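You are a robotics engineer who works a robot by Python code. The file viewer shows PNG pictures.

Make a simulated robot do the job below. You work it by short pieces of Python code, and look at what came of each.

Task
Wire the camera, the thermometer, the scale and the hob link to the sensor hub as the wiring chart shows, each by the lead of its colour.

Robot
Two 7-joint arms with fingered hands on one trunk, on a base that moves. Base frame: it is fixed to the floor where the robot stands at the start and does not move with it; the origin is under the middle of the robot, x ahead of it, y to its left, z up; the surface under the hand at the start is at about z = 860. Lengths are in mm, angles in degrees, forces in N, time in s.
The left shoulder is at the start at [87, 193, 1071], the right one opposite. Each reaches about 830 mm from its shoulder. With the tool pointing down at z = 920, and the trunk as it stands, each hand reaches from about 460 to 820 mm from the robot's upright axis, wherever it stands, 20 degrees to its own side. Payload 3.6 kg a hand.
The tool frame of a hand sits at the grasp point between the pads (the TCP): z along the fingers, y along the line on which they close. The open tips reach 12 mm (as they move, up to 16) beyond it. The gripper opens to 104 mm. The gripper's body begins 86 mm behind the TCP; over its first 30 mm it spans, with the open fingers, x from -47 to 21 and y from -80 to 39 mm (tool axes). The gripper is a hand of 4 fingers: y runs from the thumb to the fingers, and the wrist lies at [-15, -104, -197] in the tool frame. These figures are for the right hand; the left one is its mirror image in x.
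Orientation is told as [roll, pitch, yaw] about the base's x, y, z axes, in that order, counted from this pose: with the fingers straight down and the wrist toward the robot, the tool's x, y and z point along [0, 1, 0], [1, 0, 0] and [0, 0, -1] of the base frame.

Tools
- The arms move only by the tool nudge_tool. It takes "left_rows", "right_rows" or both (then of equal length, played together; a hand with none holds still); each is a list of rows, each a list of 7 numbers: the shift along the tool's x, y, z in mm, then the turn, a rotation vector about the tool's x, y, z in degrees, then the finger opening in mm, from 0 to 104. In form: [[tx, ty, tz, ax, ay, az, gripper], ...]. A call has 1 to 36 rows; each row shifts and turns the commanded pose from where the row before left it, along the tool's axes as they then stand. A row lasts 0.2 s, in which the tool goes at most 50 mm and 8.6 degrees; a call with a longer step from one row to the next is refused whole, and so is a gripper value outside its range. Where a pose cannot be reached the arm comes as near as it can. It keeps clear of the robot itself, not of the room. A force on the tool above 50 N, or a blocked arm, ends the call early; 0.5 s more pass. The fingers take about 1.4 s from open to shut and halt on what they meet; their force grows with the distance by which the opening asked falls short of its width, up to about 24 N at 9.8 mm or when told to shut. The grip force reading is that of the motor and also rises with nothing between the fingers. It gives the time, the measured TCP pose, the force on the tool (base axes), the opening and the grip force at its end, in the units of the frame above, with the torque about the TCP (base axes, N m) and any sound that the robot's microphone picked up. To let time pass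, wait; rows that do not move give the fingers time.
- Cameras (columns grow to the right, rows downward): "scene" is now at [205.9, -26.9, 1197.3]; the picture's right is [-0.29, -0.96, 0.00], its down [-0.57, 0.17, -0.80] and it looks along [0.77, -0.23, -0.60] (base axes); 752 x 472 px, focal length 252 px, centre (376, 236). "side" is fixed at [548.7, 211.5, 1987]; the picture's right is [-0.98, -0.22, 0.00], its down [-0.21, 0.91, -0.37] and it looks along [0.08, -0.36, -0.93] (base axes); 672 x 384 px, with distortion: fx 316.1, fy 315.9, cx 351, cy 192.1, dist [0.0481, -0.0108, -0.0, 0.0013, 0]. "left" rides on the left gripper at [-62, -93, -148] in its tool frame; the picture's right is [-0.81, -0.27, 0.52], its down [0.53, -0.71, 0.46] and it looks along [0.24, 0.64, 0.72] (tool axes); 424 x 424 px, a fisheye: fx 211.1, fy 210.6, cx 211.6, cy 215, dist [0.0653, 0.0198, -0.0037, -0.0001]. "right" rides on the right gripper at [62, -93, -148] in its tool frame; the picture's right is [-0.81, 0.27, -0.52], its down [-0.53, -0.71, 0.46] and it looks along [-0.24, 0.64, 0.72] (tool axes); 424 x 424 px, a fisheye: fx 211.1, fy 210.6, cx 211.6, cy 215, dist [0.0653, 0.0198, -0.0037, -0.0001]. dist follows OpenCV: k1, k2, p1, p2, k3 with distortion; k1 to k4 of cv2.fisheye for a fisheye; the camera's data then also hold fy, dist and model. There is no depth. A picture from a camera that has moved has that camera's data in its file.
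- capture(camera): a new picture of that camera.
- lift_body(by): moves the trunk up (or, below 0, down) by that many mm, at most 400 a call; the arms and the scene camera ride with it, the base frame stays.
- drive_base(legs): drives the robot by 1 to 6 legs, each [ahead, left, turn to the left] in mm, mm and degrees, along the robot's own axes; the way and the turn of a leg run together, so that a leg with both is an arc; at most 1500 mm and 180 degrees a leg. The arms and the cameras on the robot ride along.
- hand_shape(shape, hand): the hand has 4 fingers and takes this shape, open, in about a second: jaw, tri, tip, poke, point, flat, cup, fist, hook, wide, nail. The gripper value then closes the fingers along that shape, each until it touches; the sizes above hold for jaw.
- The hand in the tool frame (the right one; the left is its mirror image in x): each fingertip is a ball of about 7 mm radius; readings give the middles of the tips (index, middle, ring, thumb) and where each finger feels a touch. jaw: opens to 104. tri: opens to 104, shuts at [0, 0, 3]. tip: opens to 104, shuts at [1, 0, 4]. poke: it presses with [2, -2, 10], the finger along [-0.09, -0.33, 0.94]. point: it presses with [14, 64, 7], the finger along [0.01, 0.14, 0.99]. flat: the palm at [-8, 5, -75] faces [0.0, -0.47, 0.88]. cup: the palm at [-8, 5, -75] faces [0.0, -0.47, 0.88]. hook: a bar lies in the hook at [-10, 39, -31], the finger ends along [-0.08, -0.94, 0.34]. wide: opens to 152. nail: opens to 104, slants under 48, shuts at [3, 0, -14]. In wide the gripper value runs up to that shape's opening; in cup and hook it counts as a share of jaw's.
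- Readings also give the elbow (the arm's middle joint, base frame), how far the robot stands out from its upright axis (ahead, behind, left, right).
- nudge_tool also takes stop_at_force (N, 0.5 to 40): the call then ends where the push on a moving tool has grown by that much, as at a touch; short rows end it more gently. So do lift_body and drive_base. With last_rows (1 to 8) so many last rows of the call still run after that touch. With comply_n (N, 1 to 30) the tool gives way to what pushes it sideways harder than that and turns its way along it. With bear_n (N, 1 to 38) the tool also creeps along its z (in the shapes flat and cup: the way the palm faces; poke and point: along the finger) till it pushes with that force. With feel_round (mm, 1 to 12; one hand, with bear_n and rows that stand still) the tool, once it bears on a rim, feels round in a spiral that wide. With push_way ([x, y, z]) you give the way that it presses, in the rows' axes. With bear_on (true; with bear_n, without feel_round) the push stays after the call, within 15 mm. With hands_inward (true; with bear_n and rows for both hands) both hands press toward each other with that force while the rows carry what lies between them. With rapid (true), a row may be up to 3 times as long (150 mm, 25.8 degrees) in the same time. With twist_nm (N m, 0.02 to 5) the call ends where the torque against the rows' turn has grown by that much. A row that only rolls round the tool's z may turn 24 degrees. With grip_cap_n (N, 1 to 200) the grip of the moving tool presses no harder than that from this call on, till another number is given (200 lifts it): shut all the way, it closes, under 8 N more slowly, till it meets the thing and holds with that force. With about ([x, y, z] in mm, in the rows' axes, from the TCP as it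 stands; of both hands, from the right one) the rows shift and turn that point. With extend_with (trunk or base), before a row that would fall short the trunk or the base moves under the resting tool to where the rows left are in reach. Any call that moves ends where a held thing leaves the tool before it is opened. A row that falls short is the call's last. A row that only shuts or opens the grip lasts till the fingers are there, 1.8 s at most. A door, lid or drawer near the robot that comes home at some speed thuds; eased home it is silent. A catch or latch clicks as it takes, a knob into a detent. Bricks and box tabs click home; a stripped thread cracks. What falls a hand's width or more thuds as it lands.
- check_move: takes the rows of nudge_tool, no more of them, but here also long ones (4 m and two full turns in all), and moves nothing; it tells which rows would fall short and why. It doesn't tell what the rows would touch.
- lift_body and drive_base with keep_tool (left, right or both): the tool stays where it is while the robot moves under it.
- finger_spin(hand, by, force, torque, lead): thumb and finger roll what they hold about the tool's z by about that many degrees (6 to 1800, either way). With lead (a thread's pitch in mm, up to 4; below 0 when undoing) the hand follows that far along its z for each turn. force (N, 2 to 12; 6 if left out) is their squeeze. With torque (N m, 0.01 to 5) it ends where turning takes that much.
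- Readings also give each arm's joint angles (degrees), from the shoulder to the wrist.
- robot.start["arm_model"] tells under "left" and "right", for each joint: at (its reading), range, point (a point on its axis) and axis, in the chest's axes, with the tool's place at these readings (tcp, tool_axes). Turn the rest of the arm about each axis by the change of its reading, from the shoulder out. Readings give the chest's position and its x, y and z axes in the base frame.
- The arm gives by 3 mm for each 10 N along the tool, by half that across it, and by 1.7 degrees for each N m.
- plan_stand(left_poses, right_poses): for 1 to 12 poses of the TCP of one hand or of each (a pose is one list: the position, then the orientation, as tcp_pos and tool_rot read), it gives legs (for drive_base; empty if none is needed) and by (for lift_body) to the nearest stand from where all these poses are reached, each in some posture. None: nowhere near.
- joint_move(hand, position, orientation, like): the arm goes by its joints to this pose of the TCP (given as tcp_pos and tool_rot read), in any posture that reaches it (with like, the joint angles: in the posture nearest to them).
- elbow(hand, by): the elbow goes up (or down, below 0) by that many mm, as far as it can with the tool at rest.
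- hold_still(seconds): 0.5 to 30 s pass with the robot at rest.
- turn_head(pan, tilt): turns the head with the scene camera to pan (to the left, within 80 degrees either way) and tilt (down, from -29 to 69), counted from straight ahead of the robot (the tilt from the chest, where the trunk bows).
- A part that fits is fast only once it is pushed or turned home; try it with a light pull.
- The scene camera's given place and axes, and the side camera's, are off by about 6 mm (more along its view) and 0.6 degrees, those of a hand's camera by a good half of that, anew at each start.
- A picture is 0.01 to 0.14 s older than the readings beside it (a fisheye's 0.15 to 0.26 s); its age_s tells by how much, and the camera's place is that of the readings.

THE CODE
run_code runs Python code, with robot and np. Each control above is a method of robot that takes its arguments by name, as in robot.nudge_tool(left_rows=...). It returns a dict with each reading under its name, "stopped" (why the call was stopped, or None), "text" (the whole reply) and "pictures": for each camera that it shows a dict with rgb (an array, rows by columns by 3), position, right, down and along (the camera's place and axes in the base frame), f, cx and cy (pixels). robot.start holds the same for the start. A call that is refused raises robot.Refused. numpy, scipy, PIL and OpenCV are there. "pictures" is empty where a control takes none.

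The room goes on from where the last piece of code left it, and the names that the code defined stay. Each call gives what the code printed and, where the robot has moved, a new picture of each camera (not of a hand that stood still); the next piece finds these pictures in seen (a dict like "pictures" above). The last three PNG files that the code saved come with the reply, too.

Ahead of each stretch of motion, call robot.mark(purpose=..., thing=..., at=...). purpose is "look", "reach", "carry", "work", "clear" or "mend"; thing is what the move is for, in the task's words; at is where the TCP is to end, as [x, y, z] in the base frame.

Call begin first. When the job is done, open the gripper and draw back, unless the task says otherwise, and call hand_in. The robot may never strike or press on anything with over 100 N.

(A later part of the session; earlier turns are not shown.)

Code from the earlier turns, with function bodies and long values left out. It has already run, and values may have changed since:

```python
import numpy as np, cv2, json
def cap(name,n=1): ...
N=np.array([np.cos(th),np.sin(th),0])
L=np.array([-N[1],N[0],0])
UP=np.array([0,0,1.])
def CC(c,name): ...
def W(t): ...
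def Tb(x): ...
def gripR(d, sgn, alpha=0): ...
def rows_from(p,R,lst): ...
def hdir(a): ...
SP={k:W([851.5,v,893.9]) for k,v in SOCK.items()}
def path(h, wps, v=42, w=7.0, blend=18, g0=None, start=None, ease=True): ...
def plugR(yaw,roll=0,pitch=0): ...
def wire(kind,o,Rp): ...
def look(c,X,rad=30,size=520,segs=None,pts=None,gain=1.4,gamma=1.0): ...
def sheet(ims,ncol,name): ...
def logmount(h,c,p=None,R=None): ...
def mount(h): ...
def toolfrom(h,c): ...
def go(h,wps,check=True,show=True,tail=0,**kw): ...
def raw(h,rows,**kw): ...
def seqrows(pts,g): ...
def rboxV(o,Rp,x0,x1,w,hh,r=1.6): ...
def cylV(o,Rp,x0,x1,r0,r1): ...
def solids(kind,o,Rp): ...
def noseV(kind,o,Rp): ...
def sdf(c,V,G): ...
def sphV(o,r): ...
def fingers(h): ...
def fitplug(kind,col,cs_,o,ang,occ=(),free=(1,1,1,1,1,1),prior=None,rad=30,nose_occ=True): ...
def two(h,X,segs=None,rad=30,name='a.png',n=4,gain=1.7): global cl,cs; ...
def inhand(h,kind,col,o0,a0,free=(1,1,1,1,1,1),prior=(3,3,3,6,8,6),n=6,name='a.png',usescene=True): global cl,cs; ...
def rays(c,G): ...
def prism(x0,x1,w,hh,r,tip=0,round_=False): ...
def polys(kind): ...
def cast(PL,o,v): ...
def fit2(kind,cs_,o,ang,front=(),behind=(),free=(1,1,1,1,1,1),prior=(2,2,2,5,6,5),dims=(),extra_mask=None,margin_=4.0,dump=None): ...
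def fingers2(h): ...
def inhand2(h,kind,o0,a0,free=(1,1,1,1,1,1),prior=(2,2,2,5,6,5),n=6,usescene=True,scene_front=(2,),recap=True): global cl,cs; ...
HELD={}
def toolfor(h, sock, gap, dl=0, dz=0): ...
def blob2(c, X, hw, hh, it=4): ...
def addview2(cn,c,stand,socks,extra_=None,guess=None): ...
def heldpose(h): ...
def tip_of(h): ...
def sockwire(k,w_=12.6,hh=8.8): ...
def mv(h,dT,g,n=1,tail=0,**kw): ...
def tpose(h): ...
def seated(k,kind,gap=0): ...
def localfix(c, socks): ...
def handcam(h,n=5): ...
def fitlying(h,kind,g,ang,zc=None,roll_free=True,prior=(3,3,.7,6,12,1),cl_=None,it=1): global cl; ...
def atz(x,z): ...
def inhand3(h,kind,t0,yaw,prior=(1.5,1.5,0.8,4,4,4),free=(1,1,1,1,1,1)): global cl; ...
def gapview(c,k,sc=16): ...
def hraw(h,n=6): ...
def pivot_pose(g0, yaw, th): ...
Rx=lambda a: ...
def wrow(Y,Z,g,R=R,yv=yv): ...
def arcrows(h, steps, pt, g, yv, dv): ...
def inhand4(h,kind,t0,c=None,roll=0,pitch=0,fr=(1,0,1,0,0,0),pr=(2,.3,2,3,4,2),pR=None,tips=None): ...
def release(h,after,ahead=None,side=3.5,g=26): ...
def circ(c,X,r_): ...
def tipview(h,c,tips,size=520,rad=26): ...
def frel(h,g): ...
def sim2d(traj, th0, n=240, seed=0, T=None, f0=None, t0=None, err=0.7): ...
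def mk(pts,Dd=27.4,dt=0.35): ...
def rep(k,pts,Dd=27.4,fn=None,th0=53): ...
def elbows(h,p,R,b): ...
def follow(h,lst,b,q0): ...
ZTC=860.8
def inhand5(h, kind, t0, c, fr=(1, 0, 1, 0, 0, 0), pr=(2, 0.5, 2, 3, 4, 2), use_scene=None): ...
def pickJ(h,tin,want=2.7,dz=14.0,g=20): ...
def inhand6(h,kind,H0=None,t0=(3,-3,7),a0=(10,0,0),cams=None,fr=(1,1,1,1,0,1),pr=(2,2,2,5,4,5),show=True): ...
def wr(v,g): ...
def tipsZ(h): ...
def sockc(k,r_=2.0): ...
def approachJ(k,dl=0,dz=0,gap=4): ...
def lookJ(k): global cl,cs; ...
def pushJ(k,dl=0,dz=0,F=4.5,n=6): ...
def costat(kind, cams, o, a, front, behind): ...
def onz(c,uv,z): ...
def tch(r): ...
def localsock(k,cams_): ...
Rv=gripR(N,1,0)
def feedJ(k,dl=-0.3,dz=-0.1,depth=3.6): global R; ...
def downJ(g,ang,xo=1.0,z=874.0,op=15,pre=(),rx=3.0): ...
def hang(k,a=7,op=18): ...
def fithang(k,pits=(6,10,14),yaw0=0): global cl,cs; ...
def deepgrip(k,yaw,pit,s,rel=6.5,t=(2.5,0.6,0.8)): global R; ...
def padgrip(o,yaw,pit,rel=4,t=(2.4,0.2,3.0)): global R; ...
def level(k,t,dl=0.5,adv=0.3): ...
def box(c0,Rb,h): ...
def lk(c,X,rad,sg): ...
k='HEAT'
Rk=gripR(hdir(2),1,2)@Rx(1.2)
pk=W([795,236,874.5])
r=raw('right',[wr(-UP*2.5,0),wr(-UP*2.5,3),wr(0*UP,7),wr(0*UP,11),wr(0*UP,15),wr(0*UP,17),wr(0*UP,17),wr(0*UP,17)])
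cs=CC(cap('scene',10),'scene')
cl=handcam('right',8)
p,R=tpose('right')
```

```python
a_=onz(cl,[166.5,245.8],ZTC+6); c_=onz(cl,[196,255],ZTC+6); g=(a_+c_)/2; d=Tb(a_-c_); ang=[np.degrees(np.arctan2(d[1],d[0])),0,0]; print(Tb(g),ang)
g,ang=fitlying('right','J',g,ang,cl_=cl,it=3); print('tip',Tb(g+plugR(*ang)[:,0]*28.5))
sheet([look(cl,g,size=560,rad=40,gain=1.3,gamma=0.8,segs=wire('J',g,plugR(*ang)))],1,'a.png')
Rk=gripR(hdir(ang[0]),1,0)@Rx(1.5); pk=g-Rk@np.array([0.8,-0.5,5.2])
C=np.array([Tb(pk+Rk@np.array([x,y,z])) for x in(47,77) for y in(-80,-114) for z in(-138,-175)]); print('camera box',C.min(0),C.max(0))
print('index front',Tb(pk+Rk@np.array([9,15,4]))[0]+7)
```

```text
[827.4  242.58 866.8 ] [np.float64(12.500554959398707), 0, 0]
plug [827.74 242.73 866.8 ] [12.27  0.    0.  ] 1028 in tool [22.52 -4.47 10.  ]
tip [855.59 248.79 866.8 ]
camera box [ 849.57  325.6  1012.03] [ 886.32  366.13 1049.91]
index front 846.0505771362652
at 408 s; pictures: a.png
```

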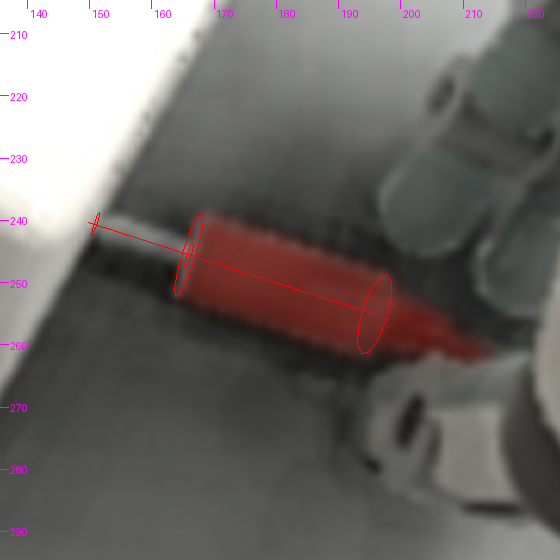

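```python
g=W([826.9,242.55,866.8]); op=16
Rk=gripR(hdir(8),1,1)@Rx(1.5); pk=g-Rk@np.array([1.4,-0.6,874.5-866.8])
robot.mark(purpose='mend',thing='red lead, second plug on the table',at=[float(x) for x in atz(g,872)])
r=go('right',[(pk,Rk,op)],v=5,w=2,stop_at_force=4); tch(r)
p,R=tpose('right'); e=pk-p; e[2]=0; print('plug in tool',(R.T@(g-p)).round(1))
if not r['stopped']:
    r=raw('right',[wr(e*0.7,op)]+[[0,0,0,0,0,0,op]]*3,bear_n=8,push_way=[float(x) for x in R.T@-UP]); tch(r); tipsZ('right')
cl=handcam('right',8); cs=CC(cap('scene',8),'scene'); p,R=tpose('right'); print('plug in tool',(R.T@(g-p)).round(1))
sheet([look(c,g,size=500,rad=40,gain=1.5,gamma=0.8,segs=sg) for sg in (None,wire('J',g,plugR(*ang))) for c in (cl,cs)],2,'a.png')
```

```text
> right joints allow a turn about the tool's z of: [30.0, -140.0]
t 409.2 stopped: None base [184.1 632.2   0.1] chest [421.1, 538.7, 1084.1]
right tcp(T) [826.77 241.08 874.6 ] rot [0.9, 1.6, -98.5] F(T) [-0.34  0.11  0.  ] M [ 0.05 -0.01  0.04] w 16.1 gf 0.1
  tips [[9.0, 16.6, 3.8], [-9.0, 15.4, 4.1], [-25.5, -7.2, -55.5], [1.0, -16.1, 2.8]] q [117.7, 42.4, -77.3, 65.3, 47.0, -102.1, 98.9] elbow(T) [ 518.47  255.09 1047.8 ]
  true tcp [826.72 241.81 874.07] err [ 1.23  0.27 -0.38] rot err [ 0.14  0.21 -0.16]
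[]
plug in tool [ 0.2 -0.5  7.3]
  > left_mean force: [0.01, -0.07, -0.29]
  > right_mean force: [-0.14, -0.58, 7.12]
  > right_touch: [[5.1, 16.0, 12.2], [-12.6, 12.3, 11.2], -, -]
  > right joints allow a turn about the tool's z of: [30.0, -140.0]
t 410.5 stopped: None base [184.1 632.2   0.1] chest [420.6, 539.2, 1084.2]
right tcp(T) [826.6  238.84 871.8 ] rot [1.0, 1.3, -98.5] F(T) [ 0.69 -0.94  8.3 ] M [-0.14  0.02  0.  ] w 16.4 gf 0.0
  tips [[9.3, 14.9, 3.3], [-8.1, 13.8, 4.2], [-25.5, -7.2, -55.5], [1.0, -16.1, 2.8]] q [117.3, 42.6, -77.2, 65.6, 46.5, -101.8, 99.3] elbow(T) [ 516.96  253.5  1048.4 ]
  true tcp [826.37 239.32 872.3 ]
['right_touch: [[5.1, 16.0, 12.2], [-12.6, 12.3, 11.2], -, -]']
tips [[837.7, 225.9, 868.8], [820.3, 224.7, 867.6], [825.2, 255.5, 869.9]]
plug in tool [ 0.9 -3.   5.6]
at 411 s; pictures: scene, right, side, a.png
```

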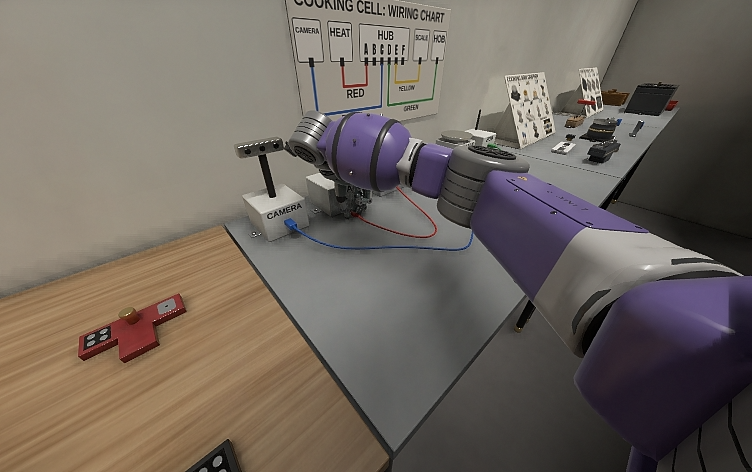

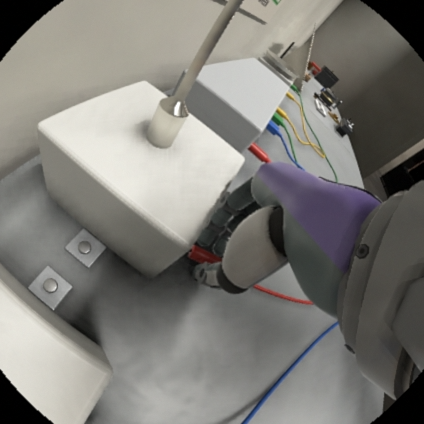

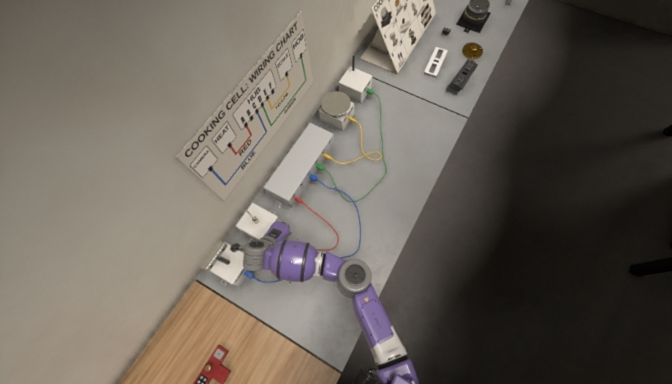

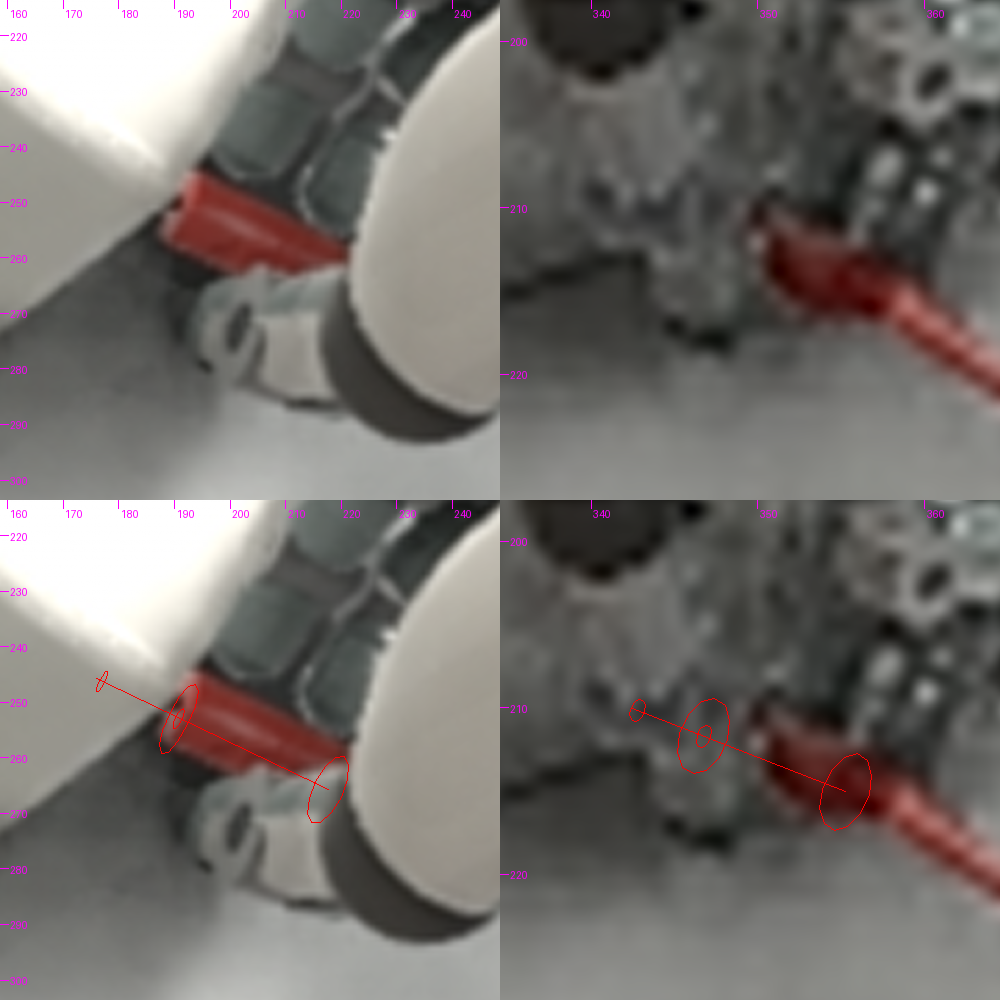

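```python
p,R=tpose('right'); dn=[float(x) for x in R.T@-UP]
r=raw('right',[[0]*7]*2,bear_n=8,push_way=dn,grip_cap_n=8); tch(r)
p,R=tpose('right'); pt=W([806,235,903]); Rt=gripR(hdir(-1.5),1,1)
rows=rows_from(p-UP*3,R,[(p+UP*2-N*1,R,0),(p+UP*8-N*6,R,0)])+path('right',[(pt,Rt,0)],start=(p+UP*8-N*6,R),g0=0,v=8,w=3)+[[0]*7]
r=raw('right',rows); tch(r)
cl=handcam('right',10); cs=CC(cap('scene',10),'scene')
H=inhand6('right','J',t0=(1.2,-0.3,6.5),a0=(1,0,0),cams=[cl],fr=(1,1,0,1,0,0))
```

```text
> left_mean force: [0.12, -0.22, 0.04]
  > right_mean force: [-0.8, -2.35, 8.27]
  > right_touch: [[6.8, 9.8, 9.9], [-9.4, 6.2, 5.2], -, [-0.9, -5.8, 3.3]]
  > right joints allow a turn about the tool's z of: [30.0, -140.0]
t 411.6 stopped: None base [184.1 632.2   0.1] chest [420.7, 539.0, 1084.1]
right tcp(T) [825.68 238.77 873.3 ] rot [1.1, 1.3, -98.7] F(T) [ 0.26 -1.59  7.3 ] M [-0.13 -0.04  0.  ] w 6.0 gf 8.0
  tips [[9.1, 9.9, 5.5], [-8.8, 10.5, 3.7], [-24.5, -7.0, -58.9], [-0.2, -11.2, 3.3]] q [117.3, 42.7, -77.1, 65.7, 46.5, -101.9, 99.3] elbow(T) [ 518.75  255.9  1049.4 ]
  true tcp [826.35 239.46 873.76]
['right_touch: [[6.8, 9.8, 9.9], [-9.4, 6.2, 5.2], -, [-0.9, -5.8, 3.3]]']
  > right_touch: [[9.5, 5.0, 4.8], [-7.6, 6.0, 4.5], -, [-0.8, -5.7, 4.2]]
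  > right joints allow a turn about the tool's z of: [30.0, -160.0]
t 413.7 stopped: None base [184.1 632.2   0.1] chest [421.3, 538.7, 1084.1]
right tcp(T) [805.92 236.5  901.5 ] rot [0.8, 0.1, -107.6] F(T) [-0.24  1.18  0.  ] M [-0.    0.01 -0.03] w 7.7 gf 8.3
  tips [[8.7, 10.4, 4.7], [-8.8, 10.5, 3.7], [-24.9, -5.2, -66.0], [-0.2, -11.2, 3.3]] q [119.3, 43.1, -75.6, 67.7, 46.3, -111.2, 105.5] elbow(T) [ 514.72  252.94 1058.7 ]
  true tcp [805.34 236.38 901.26]
['right_touch: [[9.5, 5.0, 4.8], [-7.6, 6.0, 4.5], -, [-0.8, -5.7, 4.2]]']
in tool [ 1.32 -0.96  6.5 ] yaw,roll,pitch [2.5 0.  0. ] cost 234 tip [29.79 -2.2   6.5 ]
at 414 s; pictures: scene, right, side, b.png, a.png
```

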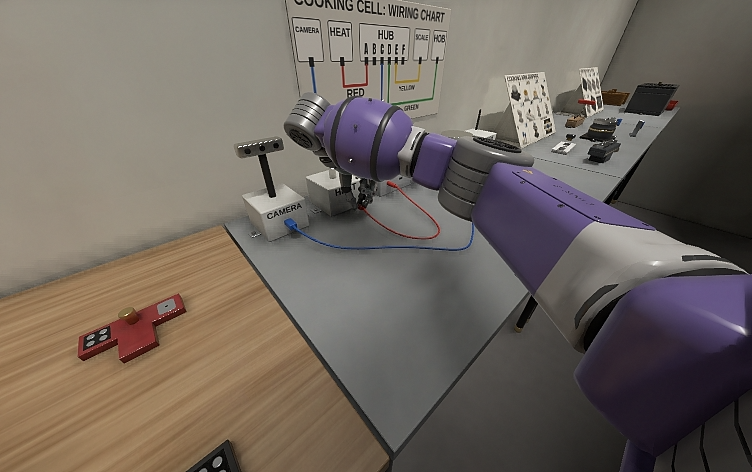

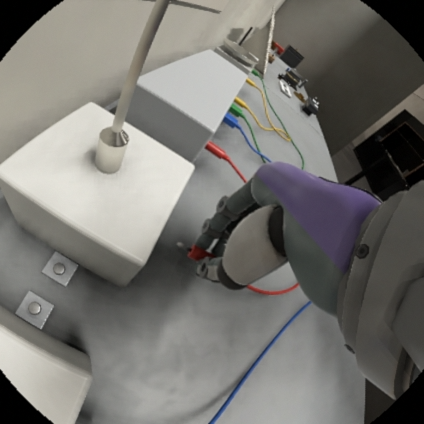

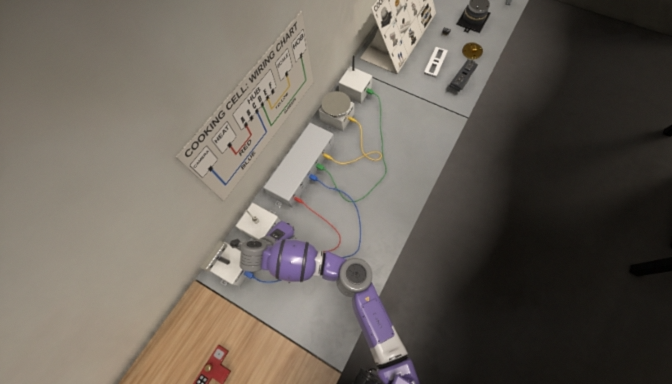

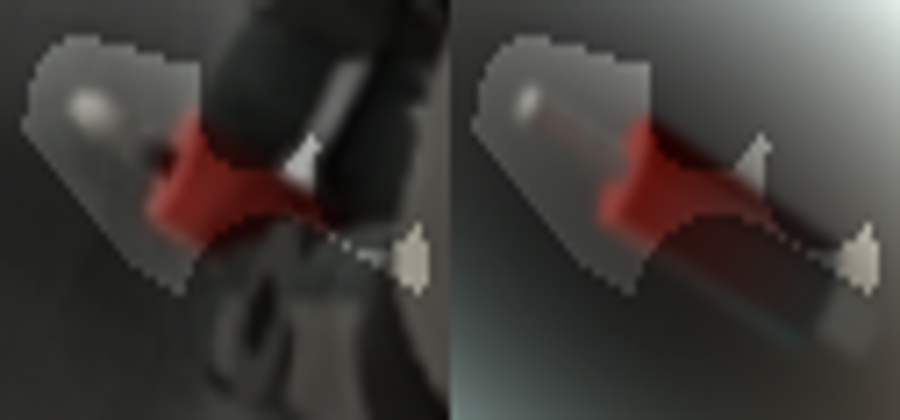

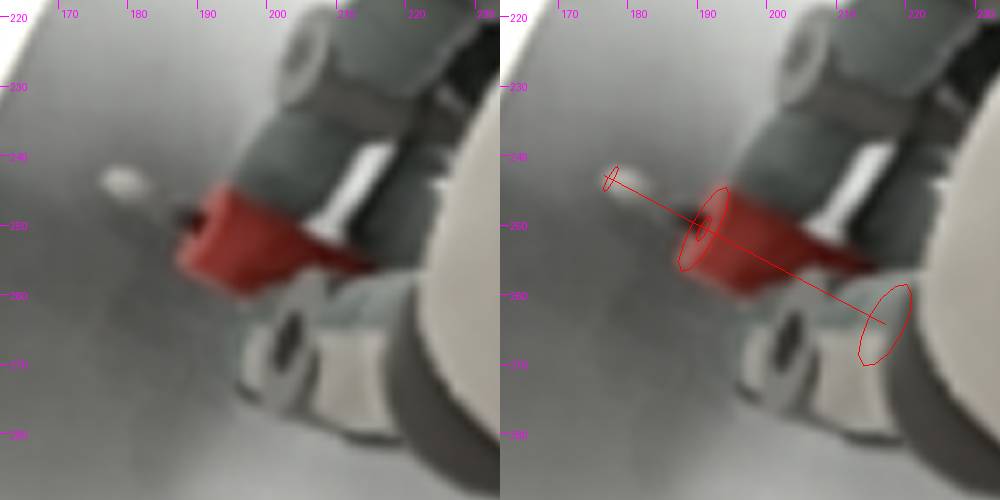

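```python
tipT=np.array([29.8,-1.8,6.6]); Rr=Rv.T@plugR(2.5,0,-1.0); HELD['right']=(tipT-Rr[:,0]*28.5,Rr,'J')
robot.mark(purpose='work',thing='red lead, plug into the thermometer',at=[float(x) for x in SP['HEAT']-N*16])
p2,R2=toolfor('right','HEAT',4.5,dl=0.2,dz=0.1)
r=go('right',[(p2,R2,0)],v=5,tail=1); print('tip',Tb(tip_of('right')-SP['HEAT']))
r=feedJ('HEAT',dl=0.2,dz=0.1,depth=5.6); lookJ('HEAT')
```

```text
> right_touch: [[9.2, 5.2, 5.6], [-8.0, 6.7, 4.4], -, [0.3, -5.4, 4.4]]
  > right joints allow a turn about the tool's z of: [30.0, -150.0]
t 415.1 stopped: None base [184.1 632.2   0.1] chest [421.2, 538.8, 1084.1]
right tcp(T) [819.16 235.08 900.7 ] rot [1.1, -0.1, -109.1] F(T) [-0.27 -0.5  -0.2 ] M [-0.01 -0.    0.  ] w 7.7 gf 8.2
  tips [[8.7, 10.4, 4.7], [-8.8, 10.5, 3.7], [-24.9, -5.2, -66.0], [-0.2, -11.2, 3.3]] q [120.0, 39.5, -75.9, 60.8, 45.0, -109.7, 104.3] elbow(T) [ 530.16  269.89 1059.5 ]
  true tcp [819.57 234.25 901.07] err [-0.15 -0.78 -0.78] rot err [-0.12 -0.09 -0.24]
tip [-4.64 -0.72 -0.63]
  > left_mean force: [0.1, -0.78, 0.22]
  > right_mean force: [-3.0, 0.03, 0.15]
  > right_touch: [[8.7, 3.9, 5.2], [-7.7, 5.4, 4.3], -, [0.2, -6.1, 4.2]]
  > right joints allow a turn about the tool's z of: [20.0, -150.0]
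  > stopped in row 8 (right hand): the force on the tool changed by as much as was asked; the commanded pose now lies on the row's line, as far along as the tool got
t 417.1 stopped: stopped in row 8 (right hand): the force on the tool changed by as much as was asked; the commanded pose now lies on the row's line, as far along as the tool got base [184.1 632.2   0.1] chest [421.0, 538.7, 1084.1]
right tcp(T) [828.53 235.44 902.4 ] rot [1.0, -0.2, -109.2] F(T) [-1.66 -0.38  0.3 ] M [-0.01 -0.01 -0.03] w 7.7 gf 8.0
  tips [[8.7, 10.4, 4.7], [-8.8, 10.5, 3.7], [-24.9, -5.2, -66.0], [-0.2, -11.2, 3.3]] q [120.6, 37.3, -76.0, 56.5, 44.2, -108.4, 102.7] elbow(T) [ 534.46  279.39 1062.8 ]
  true tcp [829.   235.43 902.64]
['right_touch: [[8.7, 3.9, 5.2], [-7.7, 5.4, 4.3], -, [0.2, -6.1, 4.2]]']
tip [4.79 0.44 0.91]
tip [4.79 0.44 0.91]
at 417 s; pictures: scene, right, side, a.png
```

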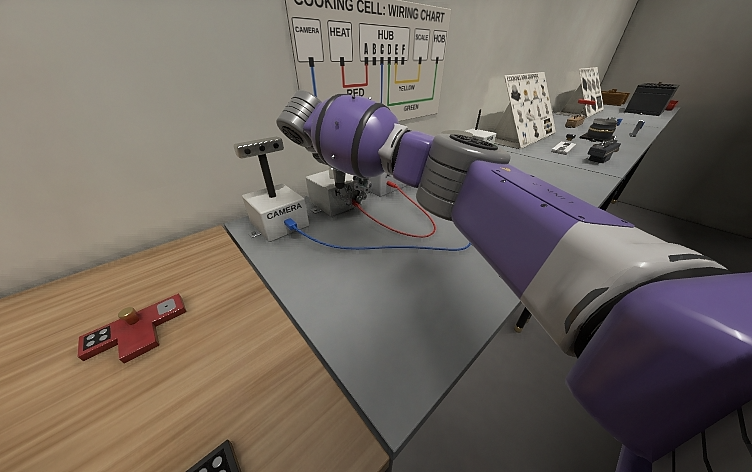

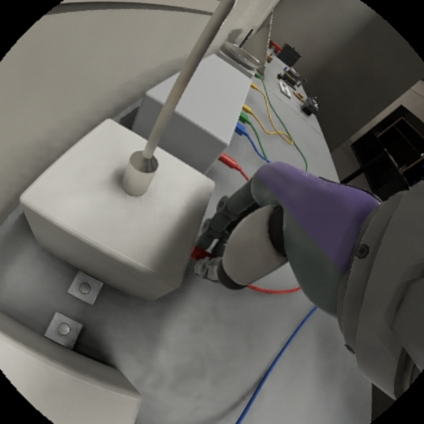

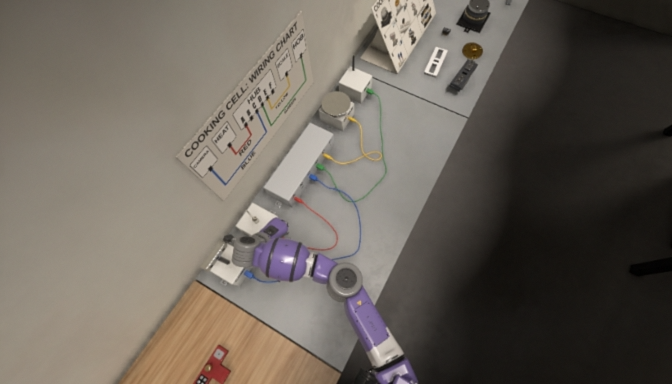

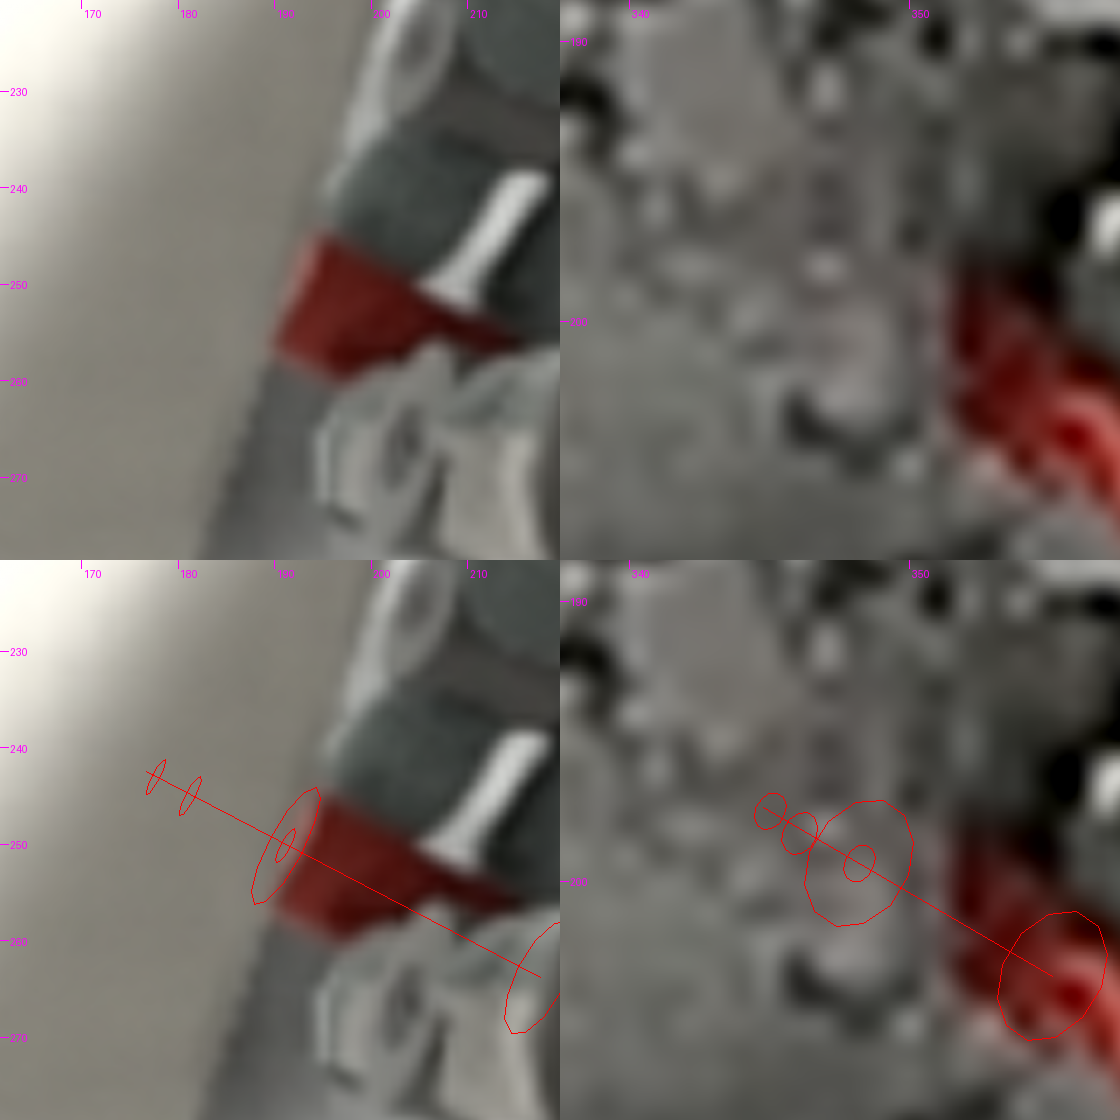

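```python
r=hang('HEAT',a=7,op=17); HG=fithang('HEAT',pits=(5,9,13))
```

```text
> left_mean force: [-0.3, -0.22, -0.01]
  > right_mean force: [0.02, -0.35, -0.03]
  > right joints allow a turn about the tool's z of: [40.0, -160.0]
t 419.2 stopped: None base [184.1 632.2   0.1] chest [421.1, 538.7, 1084.1]
right tcp(T) [827.46 236.27 897.9 ] rot [7.8, 0.3, -109.1] F(T) [-0.01 -0.32  0.1 ] M [-0.03  0.    0.01] w 16.8 gf 0.1
  tips [[8.6, 14.7, 4.3], [-8.1, 15.0, 4.2], [-25.5, -6.7, -56.4], [-0.5, -16.4, 1.9]] q [117.8, 42.6, -73.9, 67.3, 43.4, -106.7, 110.1] elbow(T) [ 517.99  257.76 1050.8 ]
  true tcp [827.47 235.65 898.38]
[]
5 [-24.21  -0.    -2.12] [0. 0. 5.] 1223 cross [ 0. -0.  0.] yaw by pivot 0.0 in tool [1.84 0.23 5.12]
9 [-23.83   0.1   -3.77] [-0.2  0.   9. ] 1108 cross [-0.  0.  0.] yaw by pivot -0.2 in tool [1.98 0.11 6.81]
13 [-23.97  -1.    -5.53] [ 2.5  0.  13. ] 1032 cross [0.   0.05 0.01] yaw by pivot 2.4 in tool [1.66 1.23 8.54]
at 419 s; pictures: scene, right, side, a.png
```

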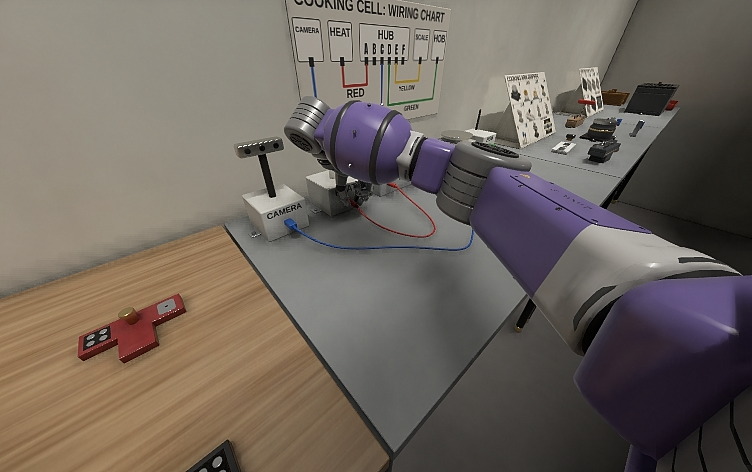

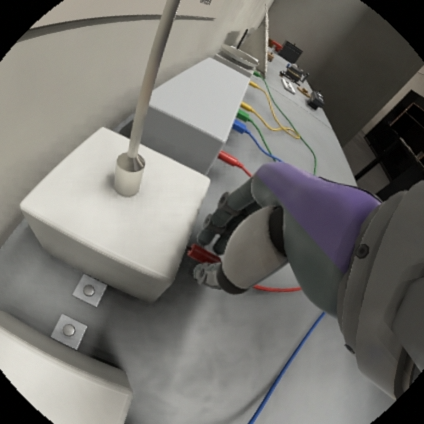

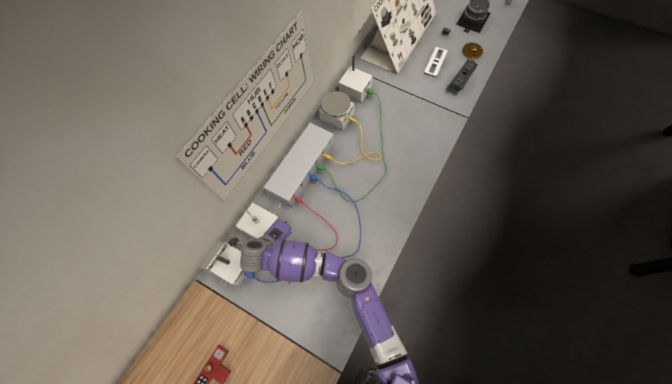

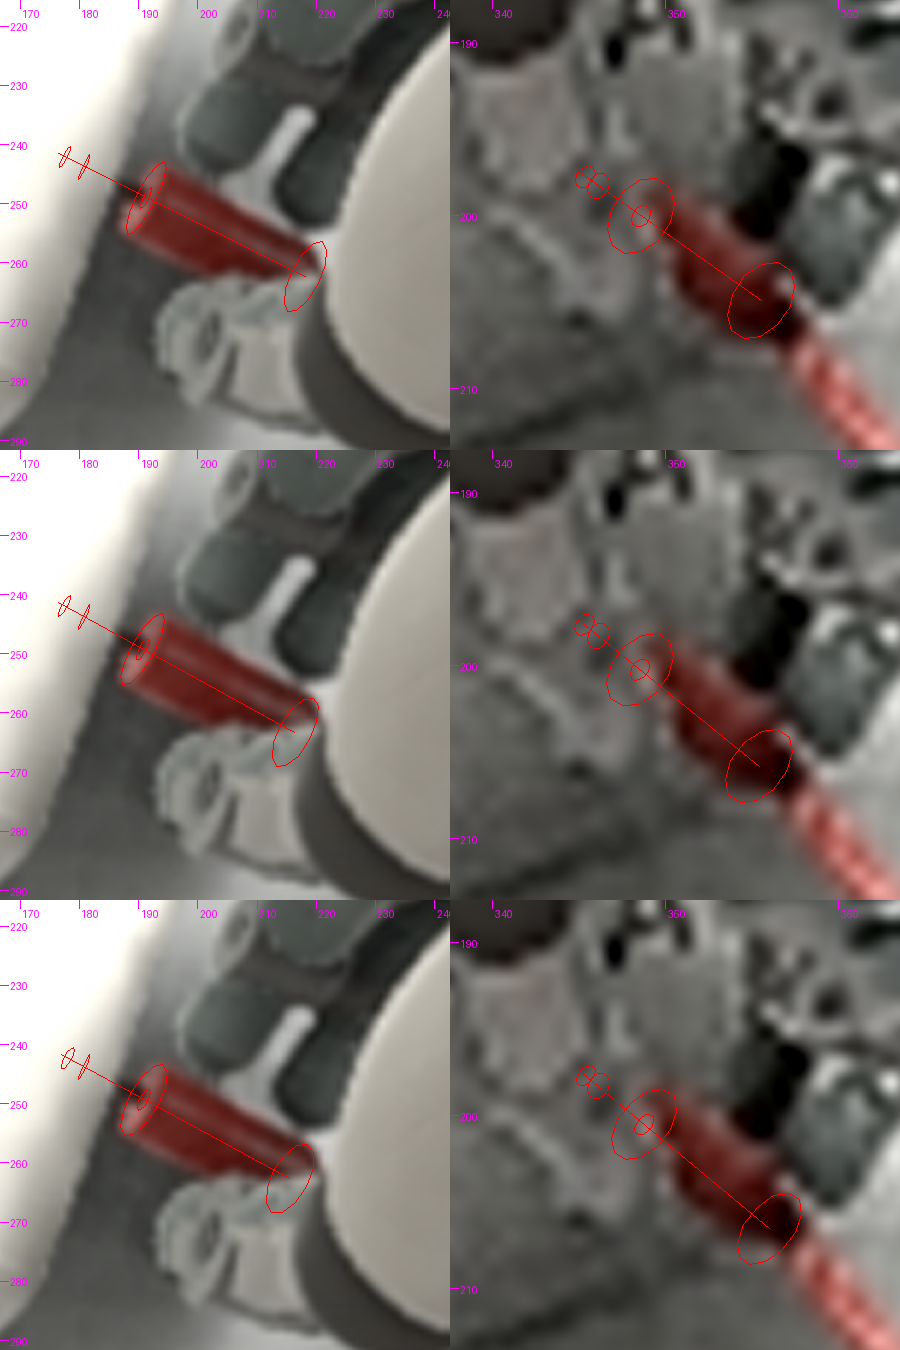

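```python
oH=SP['HEAT']+W([-23.8,0.5,-3.6])-W([0,0,0])
pg=padgrip(oH,-3,8.5,rel=3,t=(2.0,0.4,4.4))
p,R=tpose('right'); tt=R.T@(oH-p)
if 3.8<tt[2]<5.1 and 1.0<tt[0]<2.8:
    r=raw('right',[[0,0,0,0,0,0,12],[0,0,0,0,0,0,7],[0]*7,[0]*7],grip_cap_n=9); tch(r)
```

```text
> left_mean force: [0.39, -0.06, -0.02]
  > right_mean force: [-0.31, 0.03, 0.33]
  > right joints allow a turn about the tool's z of: [40.0, -170.0]
t 420.3 stopped: None base [184.1 632.2   0.1] chest [421.1, 538.7, 1084.1]
right tcp(T) [828.49 235.22 895.5 ] rot [11.7, -0.3, -109.5] F(T) [ 0.03 -0.82 -0.5 ] M [-0.03  0.03  0.01] w 16.8 gf 0.1
  tips [[8.6, 14.7, 4.3], [-8.1, 15.0, 4.2], [-25.5, -6.7, -56.4], [-0.5, -16.4, 1.9]] q [116.1, 44.9, -73.2, 72.3, 42.0, -105.5, 114.4] elbow(T) [ 512.43  246.22 1044.7 ]
  true tcp [828.24 235.55 895.76] err [ 0.67 -0.83 -0.22] rot err [-0.26 -0.2  -0.01]
[]
plug in tool [ 1.33 -0.41  4.04]
  > left_mean force: [0.01, 0.09, -0.05]
  > right_mean force: [0.04, 0.15, -0.11]
  > right_touch: [[9.0, 5.5, 2.6], [-9.7, 6.8, 2.9], -, [0.3, -5.4, 1.9]]
  > right joints allow a turn about the tool's z of: [40.0, -170.0]
t 421.7 stopped: None base [184.1 632.2   0.1] chest [421.2, 538.7, 1084.1]
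right tcp(T) [828.7 235.6 895.7] rot [11.7, -0.3, -109.5] F(T) [0.01 0.32 0.1 ] M [-0.02  0.    0.  ] w 12.8 gf 8.9
  tips [[8.1, 10.7, 3.7], [-9.1, 12.6, 3.1], [-25.0, -5.3, -63.1], [-0.3, -11.2, 2.5]] q [116.1, 44.8, -73.2, 72.2, 42.0, -105.6, 114.3] elbow(T) [ 510.24  245.16 1046.  ]
  true tcp [828.41 235.88 895.95]
['right_touch: [[9.0, 5.5, 2.6], [-9.7, 6.8, 2.9], -, [0.3, -5.4, 1.9]]']
at 422 s; pictures: scene, right, side
```

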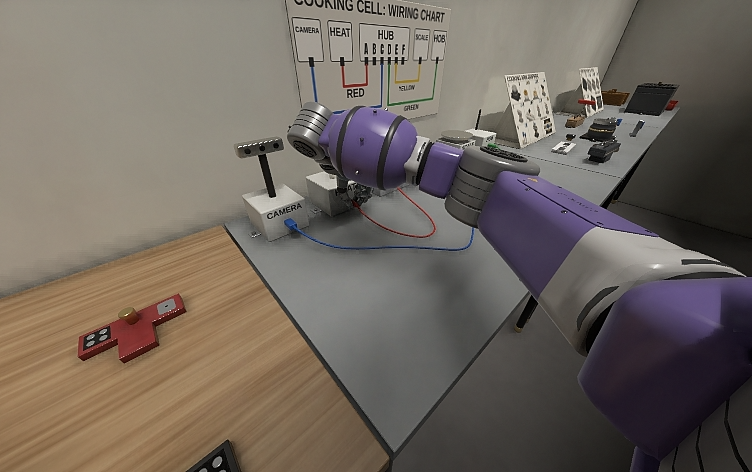

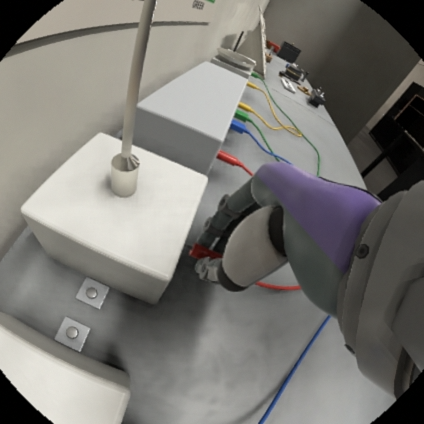

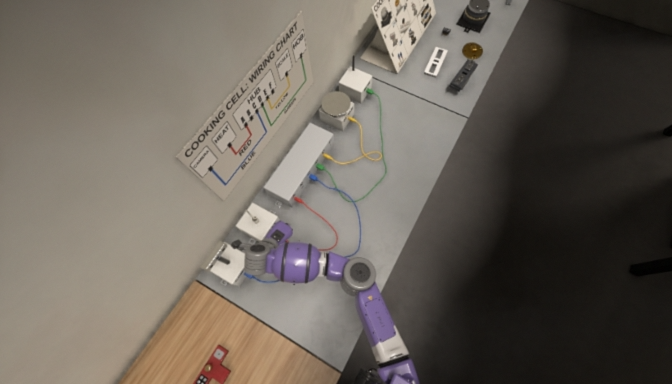

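```python
r=raw('right',[[0]*7]*2,grip_cap_n=14); tch(r)
p,R=tpose('right'); t=np.array([1.6,0.7,2.2]); o=p+R@t; e=Tb(o-SP['HEAT']); print('centre',e)
yaw=np.degrees(np.arctan2(0.5-e[1],-e[0])); pit=np.degrees(np.arctan2(-e[2],-e[0])); print(yaw,pit); HELD['right']=(t,R.T@plugR(yaw,0,pit),'J')
lookJ('HEAT')
```

```text
> left_mean force: [-0.01, -0.15, -0.12]
  > right_mean force: [-0.01, 0.42, -0.13]
  > right_touch: [[8.3, 6.0, 3.2], [-8.8, 7.3, 3.6], -, [-0.7, -5.2, 1.9]]
  > right joints allow a turn about the tool's z of: [40.0, -170.0]
t 422.2 stopped: None base [184.1 632.2   0.1] chest [421.2, 538.7, 1084.1]
right tcp(T) [828.79 235.63 895.7 ] rot [11.7, -0.3, -109.5] F(T) [ 0.32  1.03 -0.3 ] M [ 0.02 -0.    0.01] w 12.5 gf 13.9
  tips [[7.9, 10.8, 2.7], [-9.1, 12.6, 3.1], [-25.1, -5.1, -64.4], [0.0, -10.3, 2.3]] q [116.1, 44.8, -73.2, 72.2, 42.0, -105.5, 114.3] elbow(T) [ 510.24  245.16 1046.  ]
  true tcp [828.51 235.91 895.89]
['right_touch: [[8.3, 6.0, 3.2], [-8.8, 7.3, 3.6], -, [-0.7, -5.2, 1.9]]']
centre [-23.7   -0.23  -1.61]
1.7655454145386702 3.8770958649573264
tip [4.72 0.65 0.32]
at 422 s; pictures: scene, side, a.png
```

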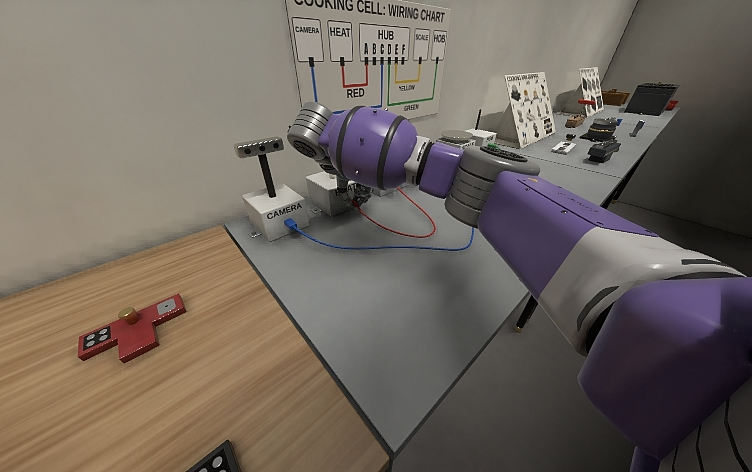

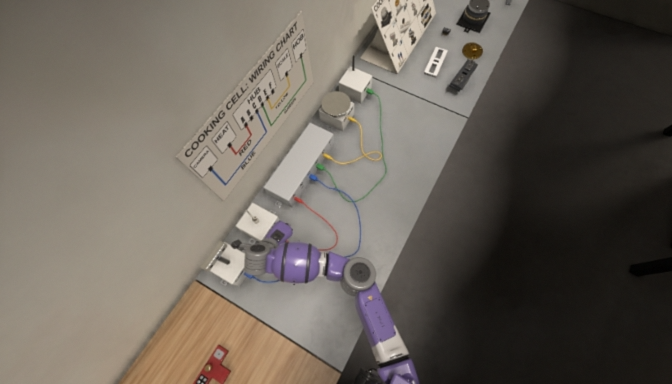

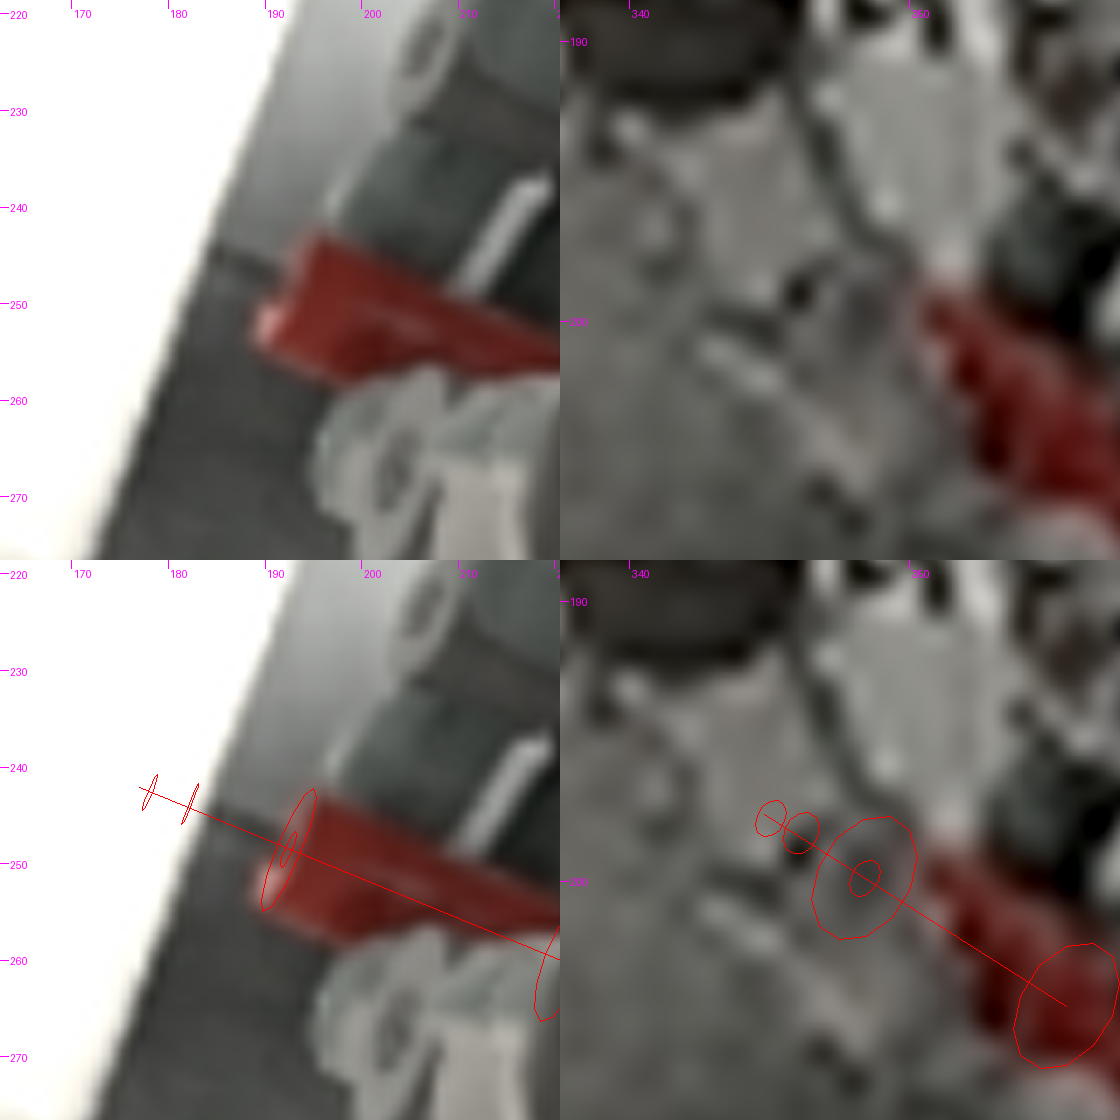

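```python
p,R=tpose('right')
r=raw('right',[wr(UP*0.45+L*0.3+N*0.3,0)]*2+[[0]*7]*6,bear_n=7.5,push_way=[float(x) for x in R.T@N],grip_cap_n=16); tch(r); lookJ('HEAT')
```

```text
> left_mean force: [-0.29, -0.14, -0.21]
  > right_mean force: [-4.27, 0.31, 0.11]
  > right_touch: [[8.3, 5.0, 3.3], [-9.1, 7.4, 3.3], -, [-0.4, -5.1, 2.1]]
  > right joints allow a turn about the tool's z of: [40.0, -170.0]
t 424.0 stopped: None base [184.1 632.2   0.1] chest [420.7, 538.8, 1084.1]
right tcp(T) [831.72 235.24 895.8 ] rot [11.4, -0.2, -109.6] F(T) [-4.29 -0.64  0.2 ] M [ 0.    0.03 -0.02] w 11.8 gf 16.0
  tips [[8.5, 11.2, 2.6], [-9.1, 12.6, 3.1], [-24.7, -5.4, -65.2], [0.0, -10.3, 2.3]] q [116.4, 43.8, -73.2, 70.4, 41.7, -105.3, 113.7] elbow(T) [ 510.78  248.97 1050.6 ]
  true tcp [832.02 235.86 896.44]
['right_touch: [[8.3, 5.0, 3.3], [-9.1, 7.4, 3.3], -, [-0.4, -5.1, 2.1]]']
tip [8.23 0.49 0.75]
at 424 s; pictures: scene, right, side, a.png
```

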